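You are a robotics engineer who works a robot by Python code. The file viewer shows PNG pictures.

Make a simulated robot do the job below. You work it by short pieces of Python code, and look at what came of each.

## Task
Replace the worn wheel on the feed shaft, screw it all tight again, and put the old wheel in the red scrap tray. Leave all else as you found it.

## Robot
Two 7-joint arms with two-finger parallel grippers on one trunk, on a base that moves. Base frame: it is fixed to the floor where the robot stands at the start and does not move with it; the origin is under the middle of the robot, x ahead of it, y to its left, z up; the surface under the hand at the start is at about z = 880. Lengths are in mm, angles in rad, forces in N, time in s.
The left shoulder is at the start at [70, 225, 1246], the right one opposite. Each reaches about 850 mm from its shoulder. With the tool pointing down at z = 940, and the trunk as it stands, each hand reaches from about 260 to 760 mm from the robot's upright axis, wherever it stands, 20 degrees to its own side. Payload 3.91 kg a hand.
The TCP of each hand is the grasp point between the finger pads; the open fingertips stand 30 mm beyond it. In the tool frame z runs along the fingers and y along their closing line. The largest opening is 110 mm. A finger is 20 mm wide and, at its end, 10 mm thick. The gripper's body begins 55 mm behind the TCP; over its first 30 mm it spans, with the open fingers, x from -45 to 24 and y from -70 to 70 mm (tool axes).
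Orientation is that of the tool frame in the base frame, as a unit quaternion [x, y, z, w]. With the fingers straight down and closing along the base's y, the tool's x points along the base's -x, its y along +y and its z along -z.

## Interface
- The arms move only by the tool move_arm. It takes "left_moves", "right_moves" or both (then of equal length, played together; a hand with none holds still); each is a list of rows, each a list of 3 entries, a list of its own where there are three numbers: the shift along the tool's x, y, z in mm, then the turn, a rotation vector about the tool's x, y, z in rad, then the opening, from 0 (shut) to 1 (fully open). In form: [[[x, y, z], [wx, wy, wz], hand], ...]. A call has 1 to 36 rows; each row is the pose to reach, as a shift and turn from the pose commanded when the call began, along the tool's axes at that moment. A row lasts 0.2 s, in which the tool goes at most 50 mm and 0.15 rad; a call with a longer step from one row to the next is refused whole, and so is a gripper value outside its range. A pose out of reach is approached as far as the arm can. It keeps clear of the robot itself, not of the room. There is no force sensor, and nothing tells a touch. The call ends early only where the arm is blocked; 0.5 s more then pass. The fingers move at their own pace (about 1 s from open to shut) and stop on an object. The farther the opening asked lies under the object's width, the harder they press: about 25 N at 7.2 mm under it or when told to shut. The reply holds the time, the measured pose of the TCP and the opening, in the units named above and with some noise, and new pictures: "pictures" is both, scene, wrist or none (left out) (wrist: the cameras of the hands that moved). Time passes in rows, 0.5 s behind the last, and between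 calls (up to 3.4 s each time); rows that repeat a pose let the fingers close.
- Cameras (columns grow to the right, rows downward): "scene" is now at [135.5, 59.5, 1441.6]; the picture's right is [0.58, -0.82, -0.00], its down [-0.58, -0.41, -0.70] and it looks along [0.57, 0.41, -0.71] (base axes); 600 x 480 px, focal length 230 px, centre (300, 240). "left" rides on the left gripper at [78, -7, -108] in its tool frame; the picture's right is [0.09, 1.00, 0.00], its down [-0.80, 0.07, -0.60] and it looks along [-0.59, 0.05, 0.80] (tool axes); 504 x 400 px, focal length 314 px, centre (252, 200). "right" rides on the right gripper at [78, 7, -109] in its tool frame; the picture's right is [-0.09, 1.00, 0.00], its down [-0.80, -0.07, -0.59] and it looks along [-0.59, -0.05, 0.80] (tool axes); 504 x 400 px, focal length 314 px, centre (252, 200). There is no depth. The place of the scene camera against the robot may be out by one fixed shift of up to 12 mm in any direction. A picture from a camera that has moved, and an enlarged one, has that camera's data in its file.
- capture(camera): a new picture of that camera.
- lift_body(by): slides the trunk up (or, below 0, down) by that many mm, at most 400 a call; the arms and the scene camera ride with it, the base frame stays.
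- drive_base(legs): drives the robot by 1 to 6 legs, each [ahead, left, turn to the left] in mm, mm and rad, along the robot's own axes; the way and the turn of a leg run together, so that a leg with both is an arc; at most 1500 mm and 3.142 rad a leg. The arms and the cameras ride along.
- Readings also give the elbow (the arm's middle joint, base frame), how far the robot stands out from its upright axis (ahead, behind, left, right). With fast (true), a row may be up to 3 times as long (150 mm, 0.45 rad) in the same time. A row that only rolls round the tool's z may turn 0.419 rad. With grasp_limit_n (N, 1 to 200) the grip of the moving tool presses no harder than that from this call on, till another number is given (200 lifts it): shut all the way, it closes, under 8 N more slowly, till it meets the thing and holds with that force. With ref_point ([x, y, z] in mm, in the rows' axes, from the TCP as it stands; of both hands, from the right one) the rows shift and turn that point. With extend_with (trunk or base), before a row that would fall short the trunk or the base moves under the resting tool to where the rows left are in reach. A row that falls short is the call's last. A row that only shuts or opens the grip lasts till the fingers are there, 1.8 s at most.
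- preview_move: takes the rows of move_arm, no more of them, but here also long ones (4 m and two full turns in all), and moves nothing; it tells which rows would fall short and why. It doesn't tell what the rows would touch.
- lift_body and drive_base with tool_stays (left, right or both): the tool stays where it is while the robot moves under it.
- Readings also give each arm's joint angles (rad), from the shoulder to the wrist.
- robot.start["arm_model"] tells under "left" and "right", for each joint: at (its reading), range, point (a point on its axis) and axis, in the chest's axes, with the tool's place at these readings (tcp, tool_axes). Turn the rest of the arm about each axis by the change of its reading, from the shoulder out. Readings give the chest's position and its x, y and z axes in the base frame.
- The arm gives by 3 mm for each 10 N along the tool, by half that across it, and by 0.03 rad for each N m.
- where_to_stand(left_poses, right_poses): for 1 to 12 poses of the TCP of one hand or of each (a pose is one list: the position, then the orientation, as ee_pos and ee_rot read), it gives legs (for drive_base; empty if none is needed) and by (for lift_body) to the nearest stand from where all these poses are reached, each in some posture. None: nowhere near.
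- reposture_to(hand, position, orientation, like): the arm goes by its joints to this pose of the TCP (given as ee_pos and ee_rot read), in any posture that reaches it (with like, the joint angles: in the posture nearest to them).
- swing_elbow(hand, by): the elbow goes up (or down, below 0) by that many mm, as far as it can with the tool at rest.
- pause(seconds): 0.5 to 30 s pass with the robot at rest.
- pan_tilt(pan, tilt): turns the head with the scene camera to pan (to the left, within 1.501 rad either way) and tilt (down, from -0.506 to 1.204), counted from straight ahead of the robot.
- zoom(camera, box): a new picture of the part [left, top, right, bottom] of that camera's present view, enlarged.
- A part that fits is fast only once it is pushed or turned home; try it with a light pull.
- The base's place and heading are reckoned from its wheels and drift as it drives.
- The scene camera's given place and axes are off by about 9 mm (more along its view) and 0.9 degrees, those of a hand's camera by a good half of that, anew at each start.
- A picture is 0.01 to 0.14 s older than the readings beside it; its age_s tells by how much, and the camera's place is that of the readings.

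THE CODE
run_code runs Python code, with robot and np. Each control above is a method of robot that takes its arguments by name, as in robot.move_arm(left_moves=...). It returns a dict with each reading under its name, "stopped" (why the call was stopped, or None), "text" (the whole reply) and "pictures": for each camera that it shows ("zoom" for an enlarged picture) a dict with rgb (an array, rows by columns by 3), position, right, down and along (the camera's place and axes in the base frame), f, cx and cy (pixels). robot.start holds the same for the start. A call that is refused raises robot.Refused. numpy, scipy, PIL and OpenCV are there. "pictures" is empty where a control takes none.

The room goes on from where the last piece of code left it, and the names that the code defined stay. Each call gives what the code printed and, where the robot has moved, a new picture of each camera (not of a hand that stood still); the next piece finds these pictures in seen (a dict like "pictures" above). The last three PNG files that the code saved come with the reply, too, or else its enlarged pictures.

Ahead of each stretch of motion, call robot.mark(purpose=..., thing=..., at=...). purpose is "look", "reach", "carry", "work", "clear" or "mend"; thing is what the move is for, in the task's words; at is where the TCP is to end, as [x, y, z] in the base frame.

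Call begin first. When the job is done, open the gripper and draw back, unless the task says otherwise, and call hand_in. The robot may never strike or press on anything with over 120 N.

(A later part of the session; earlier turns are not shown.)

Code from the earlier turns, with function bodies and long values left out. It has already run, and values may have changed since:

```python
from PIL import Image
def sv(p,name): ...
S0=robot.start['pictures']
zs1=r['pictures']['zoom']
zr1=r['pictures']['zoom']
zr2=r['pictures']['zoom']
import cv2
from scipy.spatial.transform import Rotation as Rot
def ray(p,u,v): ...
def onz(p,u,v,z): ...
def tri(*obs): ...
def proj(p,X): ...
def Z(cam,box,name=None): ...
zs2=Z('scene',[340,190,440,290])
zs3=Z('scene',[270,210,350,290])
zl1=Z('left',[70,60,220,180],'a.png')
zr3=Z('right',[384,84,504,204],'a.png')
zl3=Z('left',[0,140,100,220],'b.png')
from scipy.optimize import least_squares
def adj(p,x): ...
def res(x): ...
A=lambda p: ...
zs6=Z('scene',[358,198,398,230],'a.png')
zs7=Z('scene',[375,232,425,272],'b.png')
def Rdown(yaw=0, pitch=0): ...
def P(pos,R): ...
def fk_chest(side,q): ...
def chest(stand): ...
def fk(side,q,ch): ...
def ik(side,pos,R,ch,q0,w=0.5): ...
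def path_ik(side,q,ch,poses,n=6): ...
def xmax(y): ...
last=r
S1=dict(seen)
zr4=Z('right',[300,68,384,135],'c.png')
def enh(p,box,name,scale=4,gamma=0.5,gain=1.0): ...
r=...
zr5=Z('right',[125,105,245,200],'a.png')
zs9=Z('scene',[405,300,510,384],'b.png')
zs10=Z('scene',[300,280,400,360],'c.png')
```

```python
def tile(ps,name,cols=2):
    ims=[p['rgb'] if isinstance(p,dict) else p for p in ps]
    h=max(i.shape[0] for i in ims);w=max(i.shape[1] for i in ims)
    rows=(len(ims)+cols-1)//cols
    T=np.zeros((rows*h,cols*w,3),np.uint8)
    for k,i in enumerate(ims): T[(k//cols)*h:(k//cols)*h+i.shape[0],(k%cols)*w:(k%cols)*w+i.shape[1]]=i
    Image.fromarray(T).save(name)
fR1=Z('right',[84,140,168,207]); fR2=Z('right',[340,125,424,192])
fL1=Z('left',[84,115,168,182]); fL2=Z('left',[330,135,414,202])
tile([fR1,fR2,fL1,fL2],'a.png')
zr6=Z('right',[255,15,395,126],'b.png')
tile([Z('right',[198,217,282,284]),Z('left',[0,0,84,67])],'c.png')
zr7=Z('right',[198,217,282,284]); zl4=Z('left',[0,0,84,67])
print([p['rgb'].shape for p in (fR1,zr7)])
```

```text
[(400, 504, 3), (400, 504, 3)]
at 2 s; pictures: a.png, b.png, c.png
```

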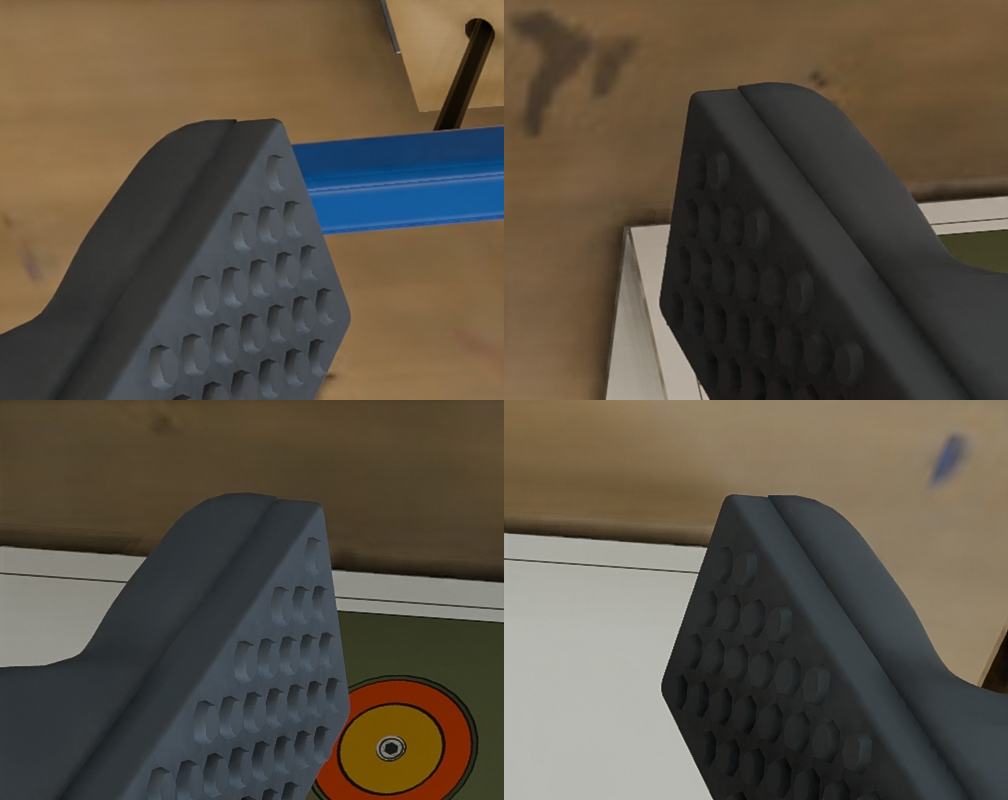

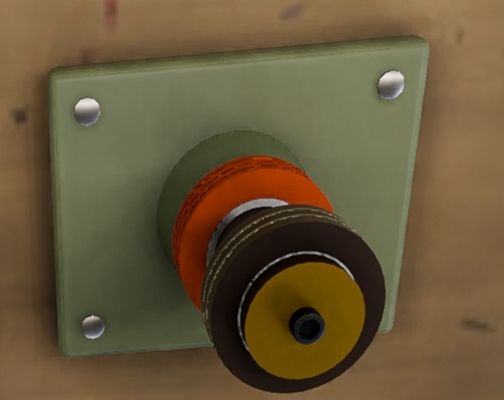

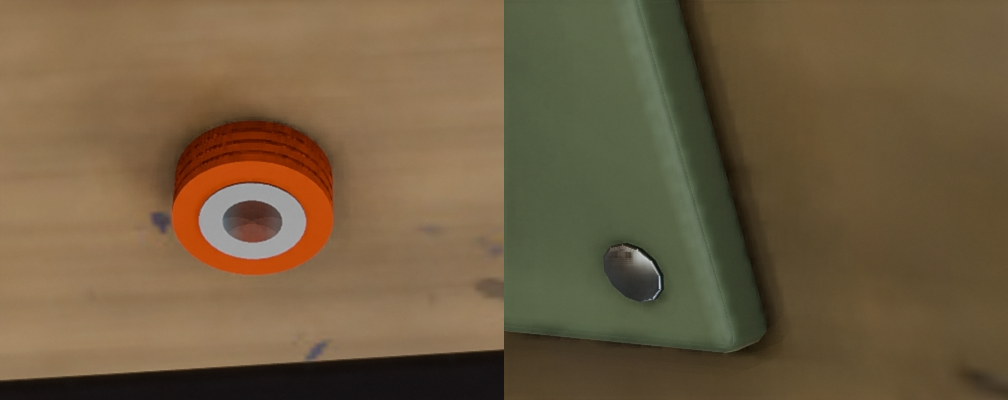

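```python
def camR(p):
    M=np.c_[p['right'],p['down'],p['along']]; U,_,V=np.linalg.svd(M); return U@V
def tool(r,s): return np.array(r[s+'_ee_pos'],float),Rot.from_quat(r[s+'_ee_rot'])
MS={'left':[],'right':[]}
for r,S in((robot.start,S0),(last,S1)):
    for s in('left','right'):
        t,R=tool(r,s); mp=R.inv().apply(S[s]['position']-t); mR=R.inv()*Rot.from_matrix(camR(S[s]))
        MS[s].append((mp,mR)); print(s,mp,mR.as_rotvec()*1000)
MOUNT={s:(np.mean([m[0] for m in MS[s]],0),Rot.concatenate([m[1] for m in MS[s]]).mean().as_matrix()) for s in MS}
# observations: (cam, shot id, picture, u, v, point name, sigma px in zoomed picture)
OBS=[]
def add(cam,shot,p,pts,sg=1.5):
    for n,(u,v) in pts.items(): OBS.append((cam,shot,{k:p[k] for k in p if k!='rgb'},u,v,n,sg))
add('left','L0',zl1,dict(NR=(92,105),NL=(399,90),FL=(433,296)))
add('left','L0',zl3,dict(h2=(155,246),bNL=(198,176),pNL=(323,108)),2)
add('right','R0',zr3,dict(NR=(159,132),NL=(414,80)))
add('right','R0',zr1,dict(screw=(401,297)))
add('right','R0',zr2,dict(hk=(195,190),h2=(334,165),r1=(391,100),r2=(115,151),bNR=(134,156),bNL=(387,112),bFR=(150,238),bFL=(392,197),pNL=(404,54),pNR=(89,111),pFL=(410,136)))
add('scene','S0',zs3,dict(NR=(358,404),NL=(159,327),FL=(228,226),FR=(416,291)))
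add('scene','S0',zs1,dict(screw=(291,131)))
add('scene','S0',zs2,dict(hk=(309,357),h2=(219,328),r1=(163,347),r2=(342,408),bFL=(194,296),bFR=(350,344),pNL=(143,367),pFL=(159,325),pNR=(349,437)))
add('scene','S0',zs6,dict(nw=(316,217)),2)
add('scene','S1',zs10,dict(NR=(364,418),NL=(115,263),FL=(206,119),FR=(442,250),screw=(329,89)))
add('scene','S1',zs9,dict(hk=(314,264),h2=(162,186),r1=(56,183),bFL=(120,117),bNL=(95,198),bNR=(368,345),bFR=(381,249),pNL=(25,215),pFL=(51,136),pNR=(366,402)))
add('right','R1',zr6,dict(NR=(87,110),NL=(391,84),FR=(93,326)))
add('right','R1',zr4,dict(screw=(245.3,229.3)))
add('right','R1',zr5,dict(hk=(164,169),h2=(316,158),r1=(405,112),bNR=(91,117),bNL=(366,97),bFR=(122,226),bFL=(384,206),pNL=(418,56),pNR=(76,82),pFL=(431,160)))
add('right','R1',zr7,dict(nw=(252,221)))
add('left','L1',zl4,dict(FL=(130,272)))
# finger pad corners (camera, picture, u, v, sx, sy)
FOBS=[('right',fR1,279,119,1,-1),('right',fR1,351,318,-1,-1),('right',fR2,188,93,1,1),('right',fR2,155,303,-1,1),
      ('left',fL1,322,103,1,-1),('left',fL1,350,300,-1,-1),('left',fL2,222,95,1,1),('left',fL2,157,288,-1,1)]
FOBS=[(c,{k:p[k] for k in p if k!='rgb'},u,v,a_,b_,55.0) for c,p,u,v,a_,b_ in FOBS]
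OLD={'L0','R0','S0'}
def corr(p,ce,se=None,old=None):
    R=camR(p); pos=np.array(p['position'],float)
    if se is not None: pos=pos+se[:3]; R=Rot.from_rotvec(se[3:]).as_matrix()@R
    pos=pos+R@ce[:3]; R=R@Rot.from_rotvec(ce[3:6]).as_matrix()
    if old is not None:
        Rz=Rot.from_euler('z',old[2]).as_matrix(); pos=Rz@pos+[old[0],old[1],0]; R=Rz@R
    q=dict(p); q.update(position=pos,right=R[:,0],down=R[:,1],along=R[:,2]); return q
def BA(verbose=True):
    global CE,PT,SE,FG
    names=sorted({o[5] for o in OBS}); shots=sorted({o[1] for o in OBS}); cams=['left','right','scene']
    init={}
    for n in names:
        ob=[(o[2],o[3],o[4]) for o in OBS if o[5]==n]
        init[n]=PT[n] if 'PT' in globals() and n in PT else (tri(*ob)[0] if len(ob)>2 else onz(*ob[0],900))
    def unpack(x):
        ce={c:x[6*i:6*i+6]*[1,1,1,.001,.001,.001] for i,c in enumerate(cams)}; k=18
        old=x[k:k+3]*[1,1,.001];k+=3; fg=x[k:k+3];k+=3
        se={s:x[k+6*i:k+6*i+6]*[1,1,1,.001,.001,.001] for i,s in enumerate(shots)};k+=6*len(shots)
        pt={n:x[k+3*i:k+3*i+3] for i,n in enumerate(names)}
        return ce,old,fg,se,pt
    def res(x,parts=False):
        ce,old,fg,se,pt=unpack(x); o=[]; cache={}
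        for cam,shot,p,u,v,n,sg in OBS:
            if shot not in cache: cache[shot]=corr(p,ce[cam],se[shot],old if shot in OLD else None)
            q=dict(cache[shot]); q.update(f=p['f'],cx=p['cx'],cy=p['cy'])
            o+=list((proj(q,pt[n])-[u,v])/sg)
        f=[]
        for cam,p,u,v,sx_,sy_,half in FOBS:
            mp,mR=MOUNT[cam]; q=dict(p); q.update(position=mp,right=mR[:,0],down=mR[:,1],along=mR[:,2])
            f+=list((proj(corr(q,ce[cam]),[sx_*(10+fg[0]),sy_*(half+fg[1]),30+fg[2]])-[u,v])/3)
        pr=[]
        for c in cams:
            s=[9,9,12,.01,.01,.01] if c=='scene' else [3,3,6,.006,.006,.006]
            pr+=list(ce[c]/s)
        pr+=list(old/[4,4,.005])+list(fg/[1,.7,1])
        for s in shots: pr+=list(se[s]/[.5,.5,.5,.0015,.0015,.0015])
        g=[pt['NR'][2]-pt['NL'][2],pt['NR'][2]-pt['FL'][2],pt['NR'][2]-pt['FR'][2],pt['hk'][2]-pt['h2'][2]]
        g+=list((pt['NR']+pt['NL']+pt['FR']+pt['FL'])[:2]/4-pt['screw'][:2])
        g+=[pt[n][2]-pt['hk'][2] for n in('bNL','bNR','bFL','bFR')]
        g=np.array(g)/.2
        if parts: return np.array(o),np.array(f),np.array(pr),g
        return np.r_[o,f,pr,g]
    x0=np.r_[np.zeros(24+6*len(shots)),np.concatenate([init[n] for n in names])]
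    s=least_squares(res,x0,loss='soft_l1',f_scale=2,max_nfev=40)
    CE,old,FG,SE,PT=unpack(s.x); o,f,pr,g=res(s.x,True)
    sd=np.sqrt(np.diag(np.linalg.inv(s.jac.T@s.jac))); sdp=unpack(sd)
    if verbose:
        print('rms',o.std(),f.std(),pr.std(),g.std(),'old',old,'fg',FG)
        for c in cams: print(c,CE[c][:3],CE[c][3:]*1000,'+-',sdp[0][c][:3],sdp[0][c][3:]*1000)
        for n in names: print(n,PT[n],sdp[4][n])
        print([(OBS[i][1],OBS[i][5],o.reshape(-1,2)[i].round(1)) for i in range(len(OBS)) if abs(o.reshape(-1,2)[i]).max()>2])
import time;t0=time.time();BA();print(time.time()-t0)
```

```text
left [  77.6    -6.02 -108.09] [-513.4  -469.35 1427.79]
right [  77.38    7.6  -108.85] [-479.21 -524.94 1596.02]
left [  78.65   -7.5  -108.08] [-514.85 -473.26 1430.27]
right [  78.49    7.01 -106.14] [-486.07 -525.39 1598.78]
rms 0.3334542275152304 0.6442547923270814 0.5626497913648171 0.04957998496304184 old [-0.99 -0.91  0.  ] fg [-0.64  0.28 -0.17]
left [-0.44  1.55  1.08] [-0.08  0.34 -3.22] +- [0.77 0.86 1.96] [3.82 4.28 2.07]
right [-0.69 -3.36  7.54] [0.97 5.05 0.84] +- [0.48 0.7  1.89] [2.56 2.74 1.69]
scene [ 9.36 -6.16 -8.5 ] [16.56 17.51 20.79] +- [1.84 2.23 2.35] [3.52 3.19 2.47]
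FL [577.27 354.25 896.43] [1.51 0.98 2.81]
FR [592.94 243.53 896.43] [1.56 1.02 2.82]
NL [496.39 342.59 896.42] [1.35 0.99 2.82]
NR [511.81 231.91 896.43] [1.35 0.98 2.81]
bFL [667.3  148.72 919.73] [1.96 1.22 3.02]
bFR [681.31  50.84 919.73] [2.03 1.51 3.02]
bNL [624.84 143.13 919.75] [1.76 1.17 3.02]
bNR [638.16  45.12 919.74] [1.84 1.48 3.02]
h2 [649.14 124.44 919.74] [1.86 1.23 3.02]
hk [656.99  69.02 919.74] [1.91 1.41 3.02]
nw [904.2  194.31 902.89] [5.72 1.63 5.35]
pFL [665.51 164.54 882.53] [2.26 1.24 3.6 ]
pNL [623.5  158.62 882.31] [1.85 1.18 3.28]
pNR [640.97  29.23 883.34] [2.11 1.59 3.51]
r1 [644.73 154.31 884.81] [2.11 1.23 3.5 ]
r2 [662.46  39.35 883.26] [7.44 1.61 9.5 ]
screw [ 544.62  293.08 1026.32] [1.37 0.9  2.42]
[]
6.657357931137085
at 2 s; pictures: none, as the robot has not moved
```

```python
def C(p,cam,shot=None):
    return corr(p,CE[cam],SE.get(shot) if shot else None, np.array([-0.99,-0.91,0]) if shot in OLD else None)
def rays(p,uv):
    uv=np.asarray(uv,float); d=p['along']+np.outer((uv[:,0]-p['cx'])/p['f'],p['right'])+np.outer((uv[:,1]-p['cy'])/p['f'],p['down'])
    return d/np.linalg.norm(d,axis=1)[:,None]
def bluecont(p):
    im=p['rgb'].astype(float); m=((im[...,2]-im[...,0])>35)&(im[...,2]>1.6*im[...,0])
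    m=cv2.morphologyEx(m.astype(np.uint8),cv2.MORPH_CLOSE,np.ones((5,5),np.uint8))
    cs,_=cv2.findContours(m,cv2.RETR_EXTERNAL,cv2.CHAIN_APPROX_NONE); c=max(cs,key=cv2.contourArea)[:,0].astype(float)
    return c
def boxdist(o,D,cen,R,h):
    o=R.T@(o-cen); D=D@R; t0=-(D@o); lo=t0-70; hi=t0+70
    def sd(t):
        q=np.abs(o+D*t[:,None])-h; return np.linalg.norm(np.maximum(q,0),axis=1)+np.minimum(q.max(1),0)
    for i in range(40):
        m1=lo+(hi-lo)*.382;m2=lo+(hi-lo)*.618; k=sd(m1)<sd(m2); hi=np.where(k,m2,hi); lo=np.where(k,lo,m1)
    return sd((lo+hi)/2)
def fit_handle(views,x0,fixdim=None):
    def res(x):
        R=(Rot.from_euler('z',x[3])*Rot.from_rotvec([x[4],x[5],0])).as_matrix()
        dim=x[6:10]; o=[]
        for p,c in views: o.append(boxdist(p['position'],rays(p,c),x[:3],R,dim[:3]/2-dim[3])-dim[3])
        o=np.concatenate(o)
        return np.r_[o,(dim-fixdim)*100] if fixdim is not None else o
    s=least_squares(res,x0,x_scale=[1,1,1,.02,.02,.02,1,1,1,1],loss='soft_l1',f_scale=.3,diff_step=1e-5); return s.x,s.fun.std()
c1=bluecont(zs9)[::6]; c2=bluecont(zr2)[::6]; c3=bluecont(zr5); c3=c3[c3[:,0]>70][::6]; c4=bluecont(zs7); c4=c4[c4[:,0]>290][::6]
V=[(C(zs9,'scene','S1'),c1),(C(zr2,'right','R0'),c2),(C(zr5,'right','R1'),c3),(C(zs7,'scene','S0'),c4)]
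hx,e=fit_handle(V,np.array([657,69,995,1.716,0.001,0.001,80,16,18,4.])); print(hx,hx[3:6]*1000,e)
```

```text
[658.68  72.57 990.57   1.72   0.07   0.02  79.3   14.71  21.07   4.65] [1717.18   65.01   23.92] 0.19662800847774428
at 2 s; pictures: none, as the robot has not moved
```

```python
from scipy.ndimage import map_coordinates
def prof(img,p0,p1,n):
    t=np.linspace(0,1,n); return map_coordinates(img,[p0[1]+(p1[1]-p0[1])*t,p0[0]+(p1[0]-p0[0])*t],order=1,mode='nearest')
def bar(p,a0,a1,hw,n=12,ch=None):
    # edges of a dark bar from a0 to a1; returns left and right edge points
    im=p['rgb'].astype(float); g=im.mean(2) if ch is None else im[...,ch]
    a0=np.array(a0,float);a1=np.array(a1,float);d=(a1-a0)/np.linalg.norm(a1-a0);nn=np.array([-d[1],d[0]]);L=[];Rr=[]
    N=int(hw*8)+1; s=np.linspace(-hw,hw,N)
    for t in np.linspace(0,1,n):
        c=a0+(a1-a0)*t; pr=np.mean([prof(g,c-nn*hw+d*k,c+nn*hw+d*k,N) for k in(-1.5,-.5,.5,1.5)],0)
        gr=np.gradient(cv2.GaussianBlur(pr[None],(0,0),2.5)[0])
        def pk(gg,lo,hi):
            i=lo+np.argmax(gg[lo:hi]); i=min(max(i,3),N-4); w=np.clip(gg[i-3:i+4]-gg[i]*.5,0,None); return (s[i-3:i+4]*w).sum()/w.sum()
        L.append(c+nn*pk(-gr,0,N//2)); Rr.append(c+nn*pk(gr,N//2,N))
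    return np.array(L)+.5,np.array(Rr)+.5
bars=[(C(zr2,'right','R0'),bar(zr2,(200,202),(219,278),12)),(C(zr5,'right','R1'),bar(zr5,(161,182),(144,232),14)),(C(zs9,'scene','S1'),bar(zs9,(324,250),(368,209),16)),(C(zs7,'scene','S0'),bar(zs7,(210,368),(252,242),22))]
def linedist(p,uv,X,d):
    D=rays(p,uv); n=np.cross(D,d); n/=np.linalg.norm(n,axis=1)[:,None]; return n@(X-p['position'])
def fit_line(bars,x0,z0):
    def res(x):
        X=np.array([x[0],x[1],z0]); d=np.array([x[2],x[3],1]); d/=np.linalg.norm(d)
        return np.concatenate([linedist(p,(L+R)/2,X,d) for p,(L,R) in bars])
    s=least_squares(res,x0,x_scale=[1,1,.02,.02],loss='soft_l1',f_scale=.2); return s.x,s.fun
lx,f=fit_line(bars,[657,69,0,0],920); print(lx[:2],lx[2:]*1000,f.reshape(4,-1).round(2))
for p,(L,R) in bars: 
    X=np.array([lx[0],lx[1],920]);d=np.array([lx[2],lx[3],1]); print('width',np.median(linedist(p,L,X,d)-linedist(p,R,X,d)))
print('at 990.6',lx[:2]+lx[2:]*70.6)
```

```text
[658.4   69.89] [ 8.18 38.34] [[ 0.29  0.27  0.23  0.23  0.25  0.25  0.23  0.2   0.22  0.19  0.21  0.17]
 [ 0.02  0.04  0.    0.    0.03  0.02  0.03  0.04  0.03  0.03  0.03  0.06]
 [ 0.02  0.03  0.    0.01  0.02  0.01 -0.01  0.01  0.02  0.01  0.    0.02]
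 [-0.34 -0.39 -0.4  -0.45 -0.46 -0.48 -0.5  -0.51 -0.51 -0.56 -0.56 -0.58]]
width 4.661411350974472
width 5.345308847263384
width 5.45350822577042
width 4.970359088904701
at 990.6 [658.98  72.6 ]
at 2 s; pictures: none, as the robot has not moved
```

```python
def cam2tool(p,s):
    mp,mR=MOUNT[s]; R=camR(p)@mR.T; return np.array(p['position'])-R@mp, Rot.from_matrix(R)
MOUNT['left']=(np.array([78,-7,-108.]),MOUNT['left'][1]); MOUNT['right']=(np.array([78,7,-108.6]),MOUNT['right'][1])
CMD={}
for s in('left','right'):
    t1,R1=tool(last,s); t2,R2=cam2tool(S1[s],s); print(t1,t2,(R1*R2.inv()).as_rotvec()*1000)
    CMD[s]=[(t1+t2)/2,Rot.concatenate([R1,R2]).mean(),1.0]
def dense(start,wps,blend):
    pts=[start]+[[np.array(w[0],float) if w[0] is not None else None,w[1] if len(w)>1 else None,w[2] if len(w)>2 else None] for w in wps]
    for i in range(1,len(pts)):
        pts[i]=[pts[i][k] if pts[i][k] is not None else pts[i-1][k] for k in range(3)]
    def lerp(a,b,t): return [a[0]+(b[0]-a[0])*t,Rot.from_rotvec((b[1]*a[1].inv()).as_rotvec()*t)*a[1],a[2]+(b[2]-a[2])*t]
    out=[pts[0]]; cur=pts[0]
    for i in range(1,len(pts)):
        if i<len(pts)-1 and blend>0:
            l0=np.linalg.norm(pts[i][0]-pts[i-1][0]);l1=np.linalg.norm(pts[i+1][0]-pts[i][0])
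            a=lerp(pts[i],pts[i-1],min(.45,blend/max(l0,1e-6))); b=lerp(pts[i],pts[i+1],min(.45,blend/max(l1,1e-6)))
            out+=[lerp(cur,a,t) for t in np.linspace(0,1,21)[1:]]
            out+=[lerp(lerp(a,pts[i],t),lerp(pts[i],b,t),t) for t in np.linspace(0,1,11)[1:]]; cur=b
        else:
            out+=[lerp(cur,pts[i],t) for t in np.linspace(0,1,21)[1:]]; cur=pts[i]
    return out,lerp
def plan(side,wps,v=40,w=0.135,blend=30,n=None):
    D,lerp=dense(CMD[side],wps,blend)
    c=np.array([0]+[max(np.linalg.norm(b[0]-a[0])/v,(b[1]*a[1].inv()).magnitude()/w,abs(b[2]-a[2])/.25,1e-6) for a,b in zip(D,D[1:])]).cumsum()
    N=n or int(np.ceil(c[-1]+ (1.4 if c[-1]>1 else 0)))
    N=max(N,1); wt=np.ones(N)
    if N>=3: wt[0]=.6; wt[-1]=.35
    if N>=5: wt[-2]=.75
    ss=wt.cumsum()/wt.sum()*c[-1]; out=[]
    for s in ss:
        i=min(max(np.searchsorted(c,s),1),len(c)-1); out.append(lerp(D[i-1],D[i],np.clip((s-c[i-1])/(c[i]-c[i-1]),0,1)))
    return out
def torows(side,poses):
    p0,R0,_=CMD[side]
    return [[[float(x) for x in R0.inv().apply(p-p0)],[float(x) for x in (R0.inv()*R).as_rotvec()],float(np.clip(g,0,1))] for p,R,g in poses]
LOG=[]
def report(r,sides):
    print('t',r['t'],'stopped',r['stopped'])
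    for s in sides:
        t,R=tool(r,s); msg=f"{s} cmd {CMD[s][0]} ee-cmd {t-CMD[s][0]} rot {(R*CMD[s][1].inv()).as_rotvec()*1000}"
        if s in r['pictures']:
            t2,R2=cam2tool(r['pictures'][s],s); msg+=f" | cam {t2-CMD[s][0]} {(R2*CMD[s][1].inv()).as_rotvec()*1000}"
        print(msg,'\n   open',r[s+'_opening'],'q',r[s+'_joint angles'])
def run(left=None,right=None,preview=False,pictures='none',quiet=False,**kw):
    global last
    P_={s:p for s,p in(('left',left),('right',right)) if p}
    N=max(len(p) for p in P_.values())
    for s in P_: P_[s]=list(P_[s])+[P_[s][-1]]*(N-len(P_[s]))
    args={s+'_moves':torows(s,p) for s,p in P_.items()}
    if preview: r=robot.preview_move(**args); print(N,'rows:',r['text']); return r
    r=robot.move_arm(**args,pictures=pictures,**kw)
    for s,p in P_.items(): CMD[s]=list(p[-1])
    last=r; LOG.append((r,{s:list(CMD[s]) for s in CMD}))
    if not quiet or r['stopped']: report(r,P_)
    if r['stopped']: print(r['text'])
    return r
def frame(zaxis,yaw):
    R=Rdown(yaw); z=np.array(zaxis,float); z/=np.linalg.norm(z); z0=R.apply([0,0,1]); ax=np.cross(z0,z)
    return Rot.from_rotvec(ax/np.linalg.norm(ax)*np.arcsin(np.linalg.norm(ax)))*R if np.linalg.norm(ax)>1e-9 else R
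SC=PT['screw'].copy()
kup=np.array([0.010,0.039,1]);kup/=np.linalg.norm(kup); kc=np.array([658.9,72.6,990.6]); Rk=frame(-kup,1.717)
azL=-1.05; dL=np.array([np.cos(azL),np.sin(azL),0]); RL=Rdown(azL,0.6); pLobs=np.r_[SC[:2],1095]-150*dL
pr_=plan('right',[(kc+kup*150+[-25,20,0],None if 0 else Rdown(1.35),.5),(kc+kup*75,Rk,.4)]); pl_=plan('left',[(pLobs,RL,1)],n=len(pr_))
r=run(pl_,pr_,preview=True); print(r.keys())
```

```text
[ 525.4  607.2 1169.3] [ 525.04  606.48 1169.51] [-0.02  1.62  1.68]
[ 508.5  194.6 1259.8] [ 508.21  194.73 1257.5 ] [-2.65  1.92  1.03]
14 rows: every row is in reach
dict_keys(['stopped', 'text', 'every row is in reach', 'pictures'])
at 2 s; pictures: scene
```

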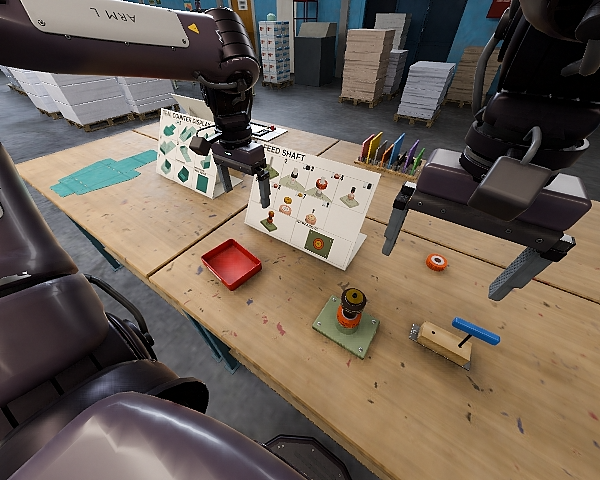

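```python
robot.mark(purpose='reach',thing='hex key',at=[float(x) for x in kc+kup*75])
r=run(pl_,pr_,pictures='both')
```

```text
t 6.3 stopped None
left cmd [ 469.99  423.2  1095.  ] ee-cmd [-2.19 -4.2   0.3 ] rot [ 5.07 -3.33  1.7 ] | cam [-2.86 -3.46  2.04] [ 4.71 -3.38  1.17] 
   open 109.9 q [0.546, 1.847, -0.374, 2.377, -0.92, 0.52, 1.312]
right cmd [ 659.65   75.52 1065.54] ee-cmd [-2.75 -2.52  1.26] rot [ 4.3  -1.17  1.05] | cam [-3.04 -2.08  1.19] [3.17 1.05 1.88] 
   open 43.7 q [2.258, 0.361, -2.262, 1.674, -1.136, 0.593, 1.204]
at 6 s; pictures: scene, right, left
```

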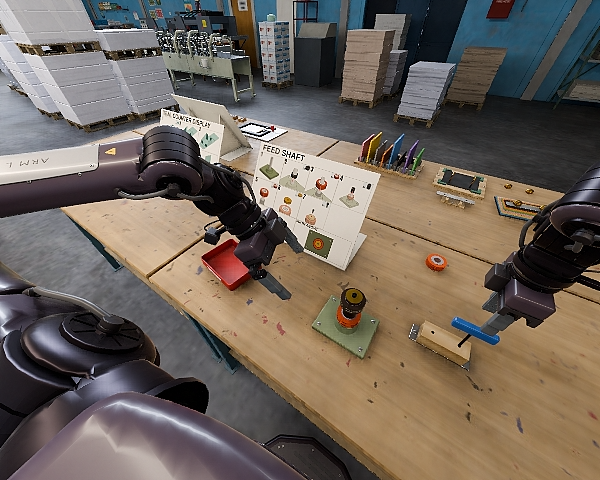

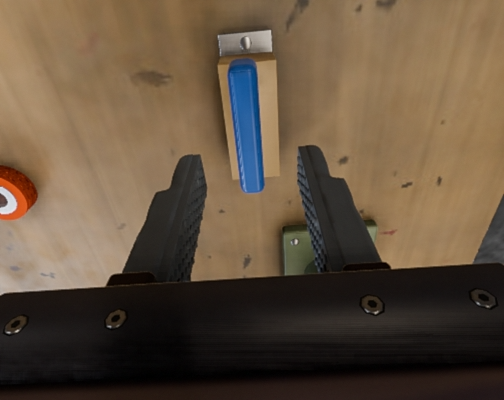

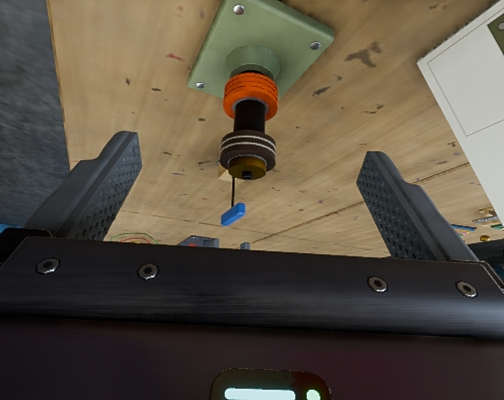

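```python
print(last['text'])
S2=dict(seen)
zl5=Z('left',[180,0,340,127]); zl6=Z('left',[205,122,289,189]); zl7=Z('left',[192,165,276,232])
zr8=Z('right',[205,20,289,87]); zr9=Z('right',[160,45,350,196]); zr10=Z('right',[270,205,390,300]); zr11=Z('right',[0,155,84,222])
tile([zl5,zl6,zl7,zr11],'a.png'); tile([zr8,zr9,zr10],'b.png')
zs11=Z('scene',[405,300,510,384]); zs12=Z('scene',[300,280,400,360]); tile([zs11,zs12],'c.png')
```

```text
t: 6.3
left_ee_pos: [467.8, 419.0, 1095.3]
left_ee_rot: [0.479, 0.827, -0.145, 0.256]
left_opening: 109.9
left_joint angles: [0.546, 1.847, -0.374, 2.377, -0.92, 0.52, 1.312]
left_elbow: [107.8, 642.3, 1317.1]
right_ee_pos: [656.9, 73.0, 1066.8]
right_ee_rot: [0.757, -0.653, 0.008, 0.016]
right_opening: 43.7
right_joint angles: [2.258, 0.361, -2.262, 1.674, -1.136, 0.593, 1.204]
right_elbow: [478.8, -142.6, 1418.6]
left joints allow a turn about the tool's z of: [4.538, -1.745]
right joints allow a turn about the tool's z of: [1.92, -4.363]
trunk travel left (down, up): [-741.0, 199.0]
robot x, y, heading: [136.5, 127.8, 0.142]
stands out: [565.0, 265.0, 594.0, 391.0]
chest position: [140.5, 130.3, 1245.2]
chest axes: [[0.9896, 0.1439, -0.0032], [-0.1439, 0.9896, -0.0011], [0.003, 0.0015, 1.0]]
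head pan, tilt: [0.616, 0.785]
at 6 s; pictures: a.png, b.png, c.png
```

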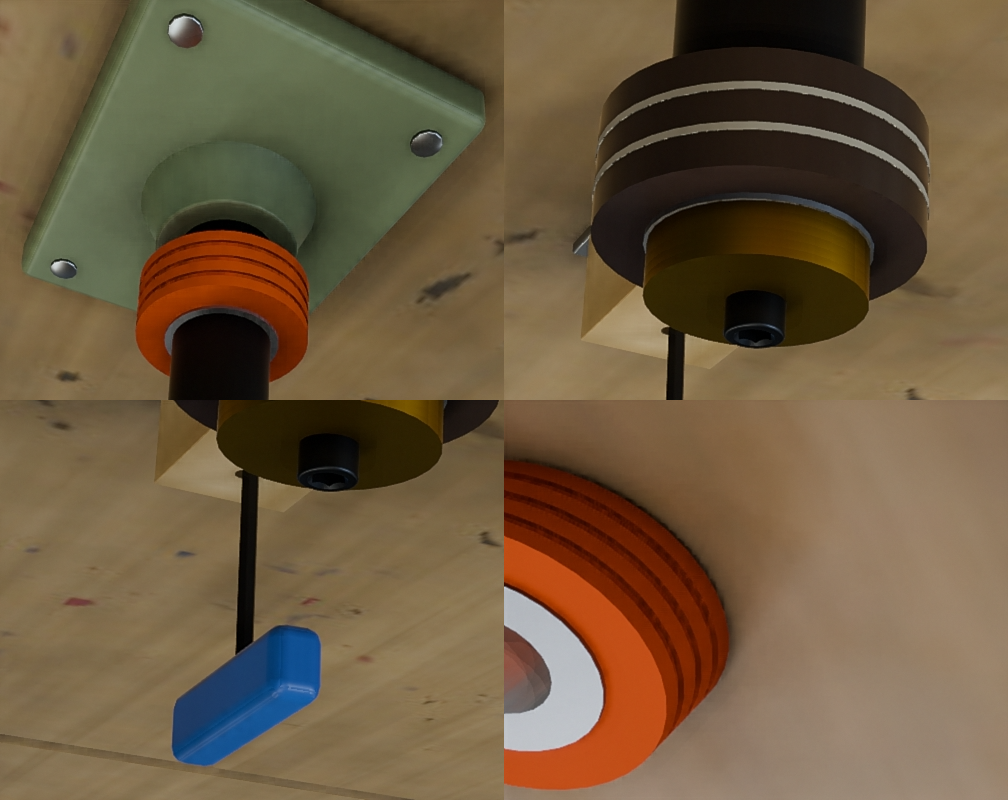

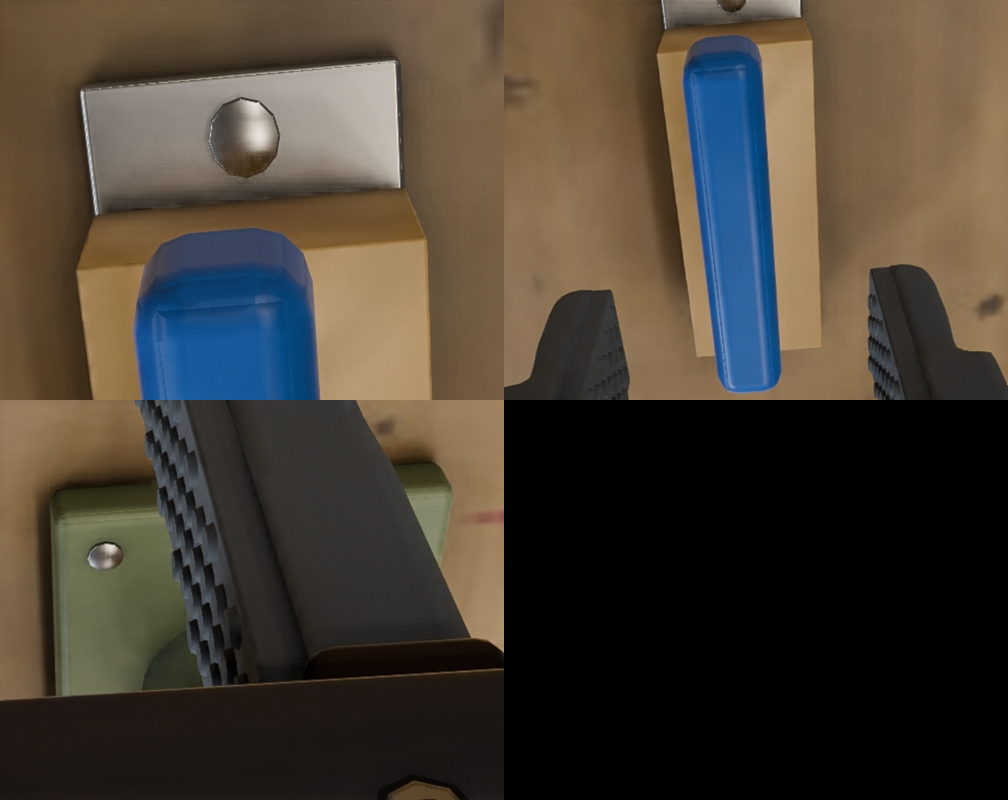

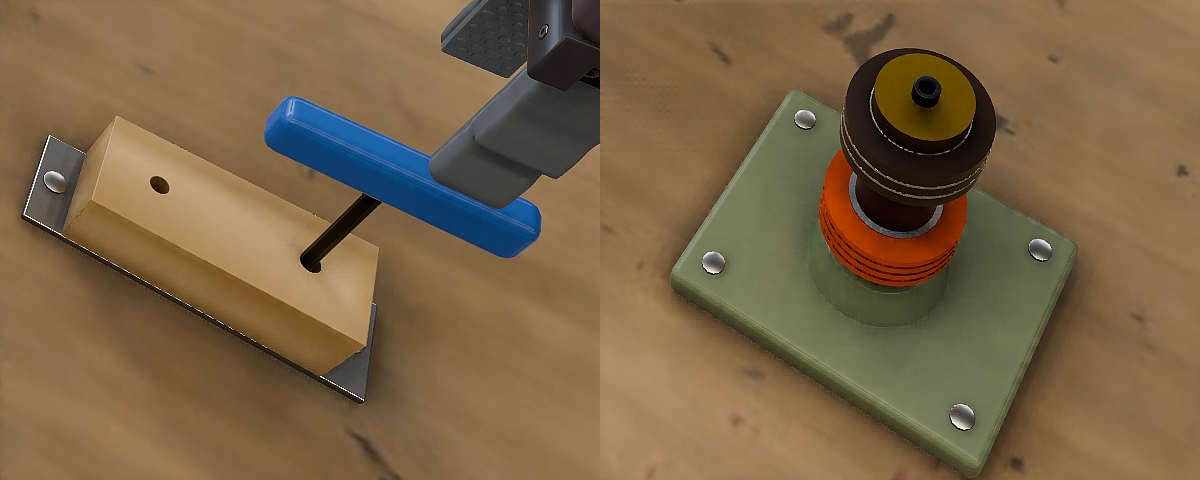

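```python
add('right','R2',zr8,dict(pNR=(399,61),bNR=(427,238),bFR=(78,269),r2=(244,137)),2)
add('right','R2',zr9,dict(bFL=(193,357),bNL=(317,347)))
add('right','R2',zr10,dict(FR=(105,156)))
add('left','L2',zl5,dict(NL=(185,31),FL=(426,143),NR=(63,268)))
add('left','L2',zl6,dict(screw=(251,336)))
add('left','L2',zl7,dict(bNR=(156,82),bFR=(286,112)),2)
add('scene','S2',zs12,dict(NR=(362,417),NL=(113,262),FL=(204,118),FR=(440,249),screw=(326,88)))
add('scene','S2',zs11,dict(hk=(311,263),h2=(159,184),r1=(54,181),bFL=(117,116),bNL=(92,197),bNR=(366,344),bFR=(379,247),pNL=(23,214),pFL=(49,135),pNR=(364,401)))
BA()
V=[(C(zs9,'scene','S1'),c1),(C(zr2,'right','R0'),c2),(C(zr5,'right','R1'),c3),(C(zr9,'right','R2'),bluecont(zr9)[::6]),(C(zl7,'left','L2'),bluecont(zl7)[::4])]
hx,e=fit_handle(V,hx); print(hx,hx[3:6]*1000,e)
bars=[(C(zr2,'right','R0'),bars[0][1]),(C(zr5,'right','R1'),bars[1][1]),(C(zs9,'scene','S1'),bars[2][1]),(C(zl7,'left','L2'),bar(zl7,(249,120),(245,235),16))]
lx,f=fit_line(bars,[657,69,0,0],PT['hk'][2]); print(lx[:2],lx[2:]*1000,f.reshape(4,-1).round(2)); print('axis at handle',lx[:2]+lx[2:]*(hx[2]-PT['hk'][2]))
def toolof(p,s,shot):
    q=corr(p,np.zeros(6),SE.get(shot)); return cam2tool(q,s)
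t,R=toolof(zr9,'right','R2'); print('tool',t,R.as_matrix(),'handle in tool',R.inv().apply(hx[:3]-t))
```

```text
rms 0.3642378256552912 0.7535039577137437 0.535837240930095 0.1316546908226414 old [-1.53 -1.68  0.  ] fg [-0.56  0.7  -0.22]
left [-0.53  1.6  -0.24] [-0.37  2.09 -1.23] +- [0.41 0.65 1.11] [2.36 2.18 1.57]
right [-0.38 -3.65  7.22] [2.13 4.96 0.85] +- [0.37 0.64 1.11] [1.95 1.97 1.5 ]
scene [ 9.5  -6.93 -9.03] [15.08 16.38 22.08] +- [1.54 1.78 1.79] [2.88 2.6  1.85]
FL [576.22 354.25 896.4 ] [0.57 0.56 0.98]
FR [591.92 243.34 896.38] [0.57 0.59 0.99]
NL [495.14 342.51 896.39] [0.57 0.55 0.97]
NR [510.53 231.71 896.39] [0.56 0.57 0.97]
bFL [666.14 148.61 919.68] [0.61 0.63 1.12]
bFR [680.13  50.63 919.67] [0.61 0.68 1.13]
bNL [623.69 142.9  919.71] [0.56 0.61 1.11]
bNR [637.03  44.63 919.66] [0.57 0.67 1.12]
h2 [647.92 124.29 919.68] [0.62 0.63 1.13]
hk [655.74  68.79 919.68] [0.67 0.69 1.11]
nw [902.37 194.08 902.93] [4.21 0.97 3.89]
pFL [664.2  164.37 882.5 ] [1.28 0.66 2.03]
pNL [622.27 158.4  882.18] [0.77 0.63 1.39]
pNR [639.46  28.99 883.62] [0.62 0.72 1.3 ]
r1 [643.53 154.19 884.68] [1.17 0.65 1.94]
r2 [659.89  39.28 884.86] [0.64 0.73 1.53]
screw [ 543.5   292.9  1026.62] [0.48 0.5  0.9 ]
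[]
[657.07  72.81 991.21   1.71   0.04   0.03  78.59  14.93  20.84   4.52] [1710.14   37.87   34.73] 0.2977992422895653
[655.69  70.2 ] [10.9  36.29] [[-0.05 -0.06 -0.09 -0.08 -0.05 -0.05 -0.05 -0.08 -0.05 -0.07 -0.05 -0.08]
 [ 0.19  0.22  0.19  0.2   0.23  0.22  0.25  0.26  0.25  0.26  0.27  0.31]
 [-0.08 -0.06 -0.08 -0.06 -0.05 -0.05 -0.06 -0.04 -0.03 -0.02 -0.02 -0.01]
 [-0.13 -0.11 -0.1  -0.09 -0.09 -0.11 -0.07 -0.07 -0.07 -0.04 -0.07 -0.01]]
axis at handle [656.46  72.79]
tool [ 656.52   73.6  1066.65] [[ 0.15 -0.99 -0.01]
 [-0.99 -0.15 -0.04]
 [ 0.03  0.02 -1.  ]] handle in tool [-1.67 -1.66 75.41]
at 6 s; pictures: none, as the robot has not moved
```

```python
for s in CMD: CMD[s][0]=CMD[s][0]+[-2.8,-2.6,0.9]; CMD[s][1]=Rot.from_rotvec([.003,-.001,.001])*CMD[s][1]
def tshift(s,d,rv=(0,0,0),g=None):
    p,R,g0=CMD[s]; return (p+R.apply(d),R*Rot.from_rotvec(rv),g0 if g is None else g)
w_=tshift('right',[-1.7,-1.3,65.4],(0,0,0.003),0.28)
robot.mark(purpose='reach',thing='hex key',at=[float(x) for x in w_[0]])
r=run(right=plan('right',[w_],v=25),pictures='both')
za=Z('scene',[405,280,530,380]); zb=Z('left',[192,185,276,252]); zc=Z('right',[170,100,340,235]); tile([za,zb,zc],'a.png')
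```

```text
t 7.5 stopped None
right cmd [ 657.3    72.44 1001.01] ee-cmd [-0.3   0.76 -1.31] rot [ 2.84 -1.37  3.06] | cam [ 0.33  0.96 -1.22] [2.49 0.81 2.91] 
   open 31.7 q [2.089, 0.382, -2.238, 1.663, -1.11, 0.436, 1.211]
at 8 s; pictures: scene, right, a.png
```

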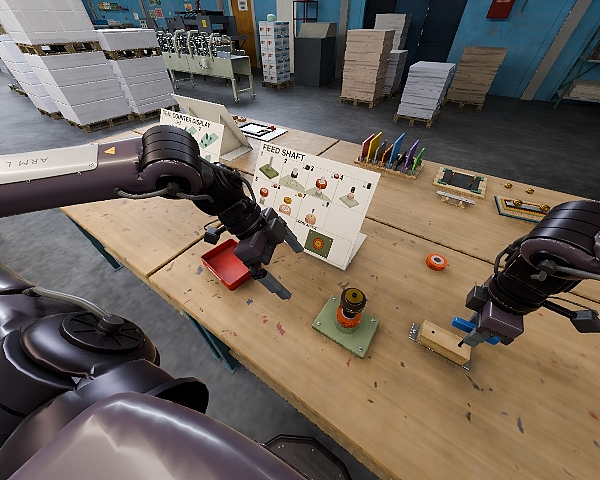

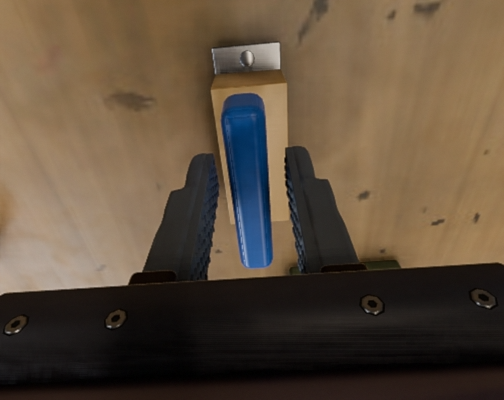

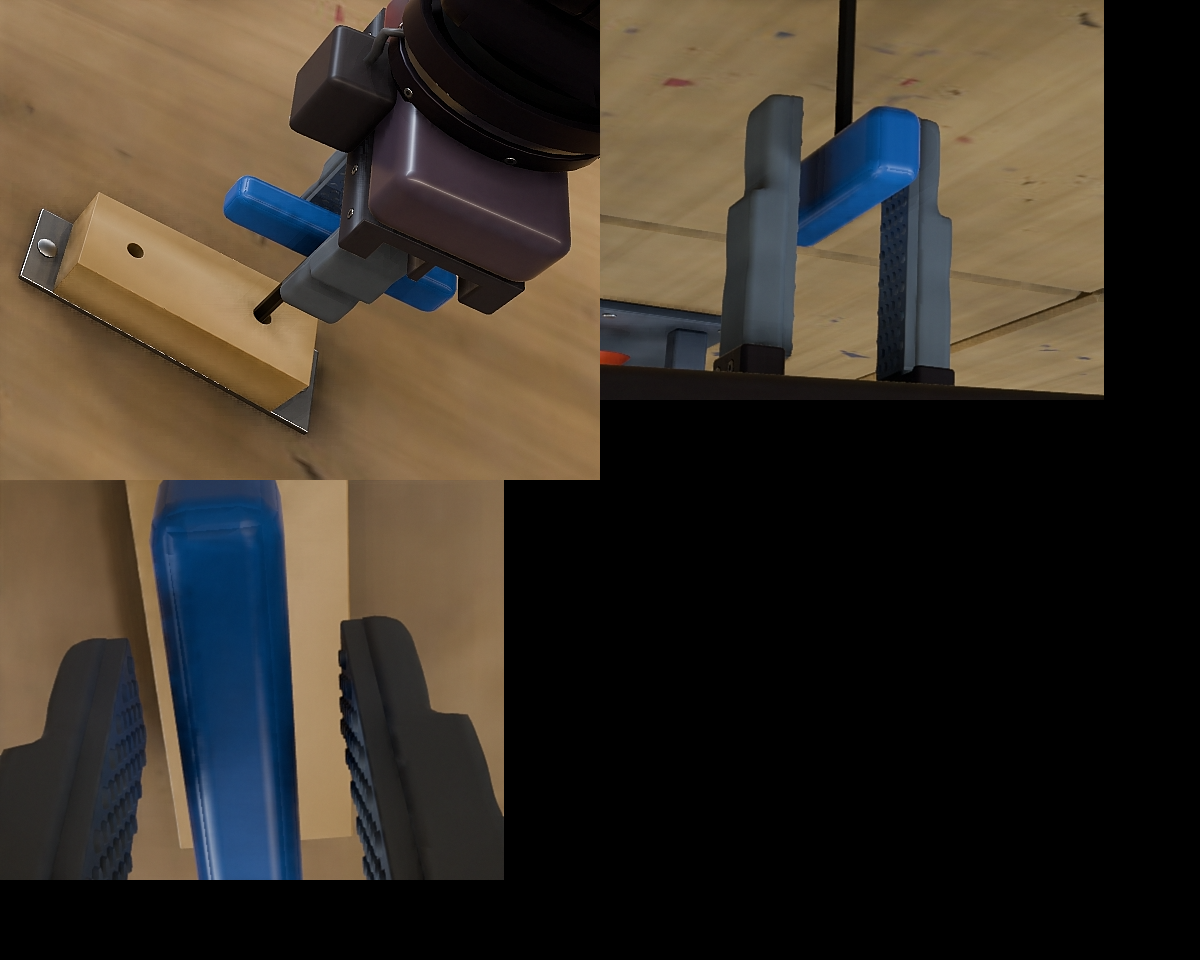

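```python
def intool(p,s):
    mp,mR=MOUNT[s]; q=dict(p); q.update(position=mp,right=mR[:,0],down=mR[:,1],along=mR[:,2]); return corr(q,CE[s])
zr12=Z('right',[130,85,370,275]); zr13=Z('right',[180,30,320,141]); tile([zr12,zr13],'a.png')
V2=V+[(C(zr12,'right'),bluecont(zr12)[::5])]
hx2,e=fit_handle(V2,hx); print(hx2,hx2[3:6]*1000,e)
t,R=cam2tool(zr12,'right'); print(R.inv().apply(hx2[:3]-t), R.inv().apply(np.array([656.46,72.79,991.2])-t))
hx3,e=fit_handle([(intool(zr12,'right'),bluecont(zr12)[::3])],np.r_[0.1,0.1,10,0.001,0.001,0.001,hx2[6:]],fixdim=hx2[6:]); print(hx3,hx3[3:6]*1000,e)
```

```text
[657.22  72.72 991.04   1.71   0.05   0.04  78.53  14.59  20.95   4.44] [1708.29   50.94   36.28] 0.3466610879547557
[0.33 0.38 8.77] [0.16 1.12 8.62]
[ 0.41  0.11  9.33  0.01 -0.    0.02 78.53 14.59 20.95  4.44] [12.78 -2.38 16.72] 0.3245594273007495
at 8 s; pictures: a.png
```

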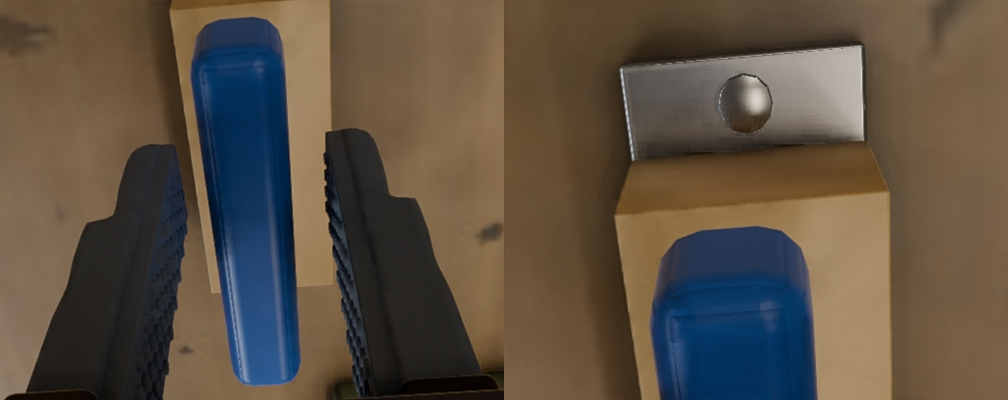

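```python
SC=PT['screw'].copy()
q=C(zr4,'right','R1'); H=np.array([onz(q,190+u/6,175+v/6,SC[2]-0.6) for u,v in[(332,228),(421,265),(411,360),(322,415),(243,370),(243,280)]])
d=H-H.mean(0); an=np.arctan2(d[:,1],d[:,0]); print(np.degrees(an),np.linalg.norm(d,axis=1),H.mean(0))
ph0=np.angle(np.exp(6j*an).mean())/6; print('corner phase deg',np.degrees(ph0))
robot.mark(purpose='reach',thing='hex key',at=[float(x) for x in CMD['right'][0]])
r=run(right=[tshift('right',[0,0,0],g=0)],pictures='wrist')
KEYHOME=[CMD['right'][0].copy(),CMD['right'][1],cam2tool(r['pictures']['right'],'right'),r['right_joint angles']]
zr14=Z('right',[130,85,370,275]); zb=Z('left',[192,165,276,232]); tile([zr14,zb],'a.png')
hx3,e=fit_handle([(intool(zr14,'right'),bluecont(zr14)[::3])],np.r_[0.1,0.1,10,0.001,0.001,0.001,hx2[6:]],fixdim=hx2[6:]); print(hx3,hx3[3:6]*1000,e)
```

```text
[-169.13  127.33   68.85    9.02  -53.14 -110.28] [2.82 3.   2.95 2.93 2.78 3.02] [ 543.68  292.98 1026.02]
corner phase deg 8.775971606941999
t 8.3 stopped None
right cmd [ 657.3    72.44 1001.01] ee-cmd [1.3  0.76 0.59] rot [-0.44  3.92 -5.48] | cam [0.85 1.25 0.28] [ 1.09  1.37 -5.02] 
   open 15.1 q [2.087, 0.38, -2.236, 1.66, -1.114, 0.438, 1.218]
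[ 0.79  0.04  8.59  0.    0.02  0.03 78.53 14.59 20.95  4.44] [ 1.72 15.79 29.15] 0.8131877481025239
at 8 s; pictures: scene, right, a.png
```

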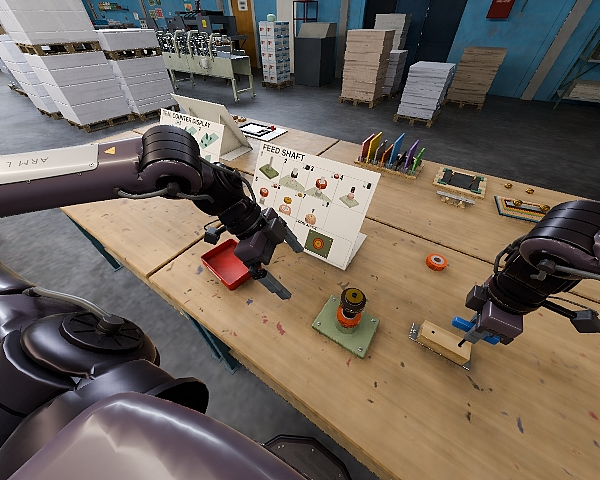

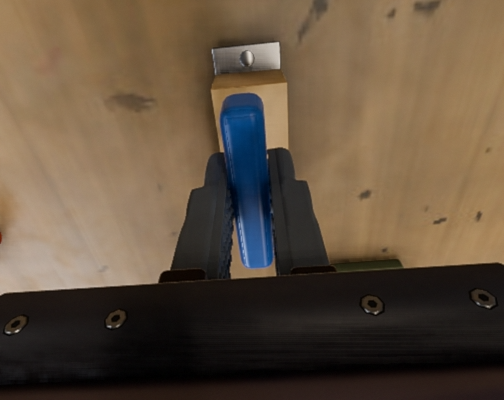

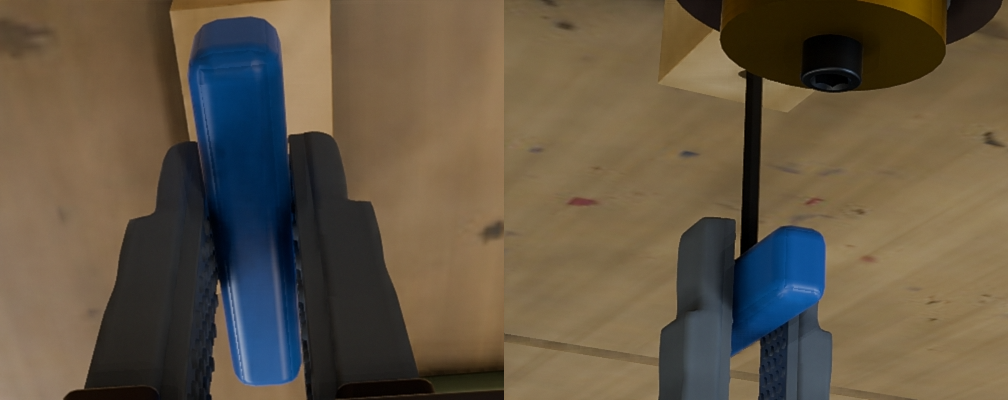

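```python
def reg(a,b,box):
    A_=cv2.cvtColor(a['rgb'][box[1]:box[3],box[0]:box[2]],cv2.COLOR_RGB2GRAY).astype(np.float32);B_=cv2.cvtColor(b['rgb'][box[1]:box[3],box[0]:box[2]],cv2.COLOR_RGB2GRAY).astype(np.float32)
    W=np.eye(2,3,dtype=np.float32); cc,W=cv2.findTransformECC(A_,B_,W,cv2.MOTION_TRANSLATION,(3,100,1e-5),None,5); return W[:,2],round(cc,3)
zr15=Z('right',[180,30,320,141]); print(reg(zr13,zr15,[90,20,400,200]), proj(zr13,PT['r2'])-proj(zr15,PT['r2']))
Y0=np.radians(38.4)
p0=CMD['right'][0]; up=-CMD['right'][1].apply([0,0,1])
tgt=np.r_[SC[:2],1158]
path=plan('right',[(p0+up*75,),([640,110,1165],Rdown(1.45)),(tgt+[0,0,12],Rdown(Y0)),(tgt,)],v=35,blend=22)
print(np.array([p[0] for p in path]))
run(right=path,preview=True)
robot.mark(purpose='carry',thing='hex key',at=[float(x) for x in tgt])
r=run(right=path,pictures='both')
```

```text
(array([-0.17, -0.42], dtype=float32), 0.993) [-1.05  2.26]
[[ 657.48   73.15 1020.63]
 [ 657.77   74.32 1053.32]
 [ 655.73   79.41 1085.46]
 [ 649.97   90.67 1115.62]
 [ 643.91  102.42 1145.54]
 [ 632.65  123.92 1164.88]
 [ 617.42  152.79 1166.17]
 [ 602.16  181.72 1166.96]
 [ 586.9   210.65 1167.75]
 [ 571.63  239.57 1168.54]
 [ 556.37  268.5  1169.33]
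 [ 544.99  290.06 1167.84]
 [ 543.5   292.9  1158.  ]]
13 rows: every row is in reach
t 11.4 stopped None
right cmd [ 543.5  292.9 1158. ] ee-cmd [ 1.8  1.8 -0.6] rot [-0.57 -4.44  0.5 ] | cam [2.13 2.41 0.03] [-3.   -3.92 -0.5 ] 
   open 15.0 q [2.368, -0.143, -1.929, 1.426, -1.21, 0.841, 2.625]
at 11 s; pictures: scene, right, 074_zoom.png
```

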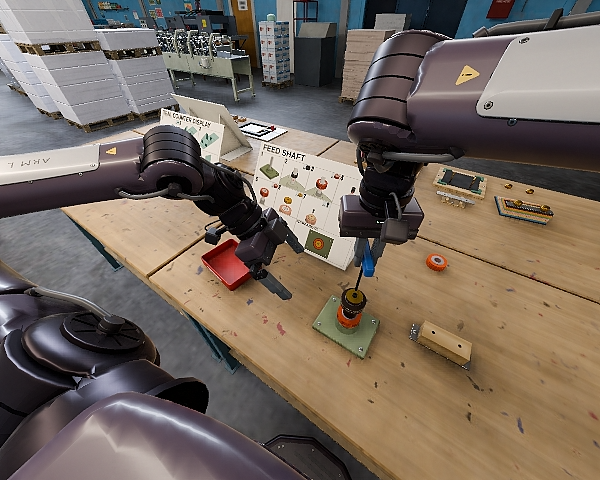

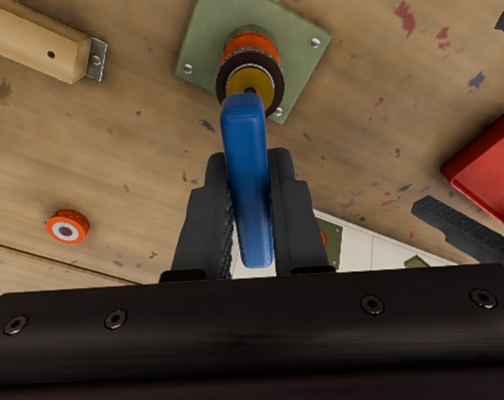

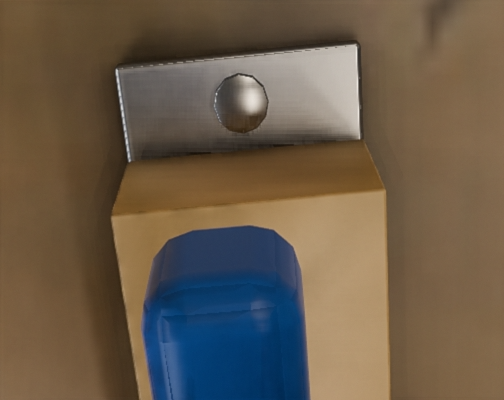

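```python
BL=[205,155,289,222]; BS=[305,255,405,335]
zl8=Z('left',BL); zl9=Z('left',[205,185,289,252]); zs13=Z('scene',BS); zr16=Z('right',[208,55,292,122])
tile([zl8,zl9,zr16],'a.png'); enh(zs13,[230,100,400,340],'b.png',3,0.7,1.3)
zr17=Z('right',[25,193,109,260]); zr18=Z('right',[160,0,340,143]); zr19=Z('right',[20,15,130,102]); tile([zr17,zr18,zr19],'c.png')
```

```text
at 11 s; pictures: a.png, b.png, c.png
```

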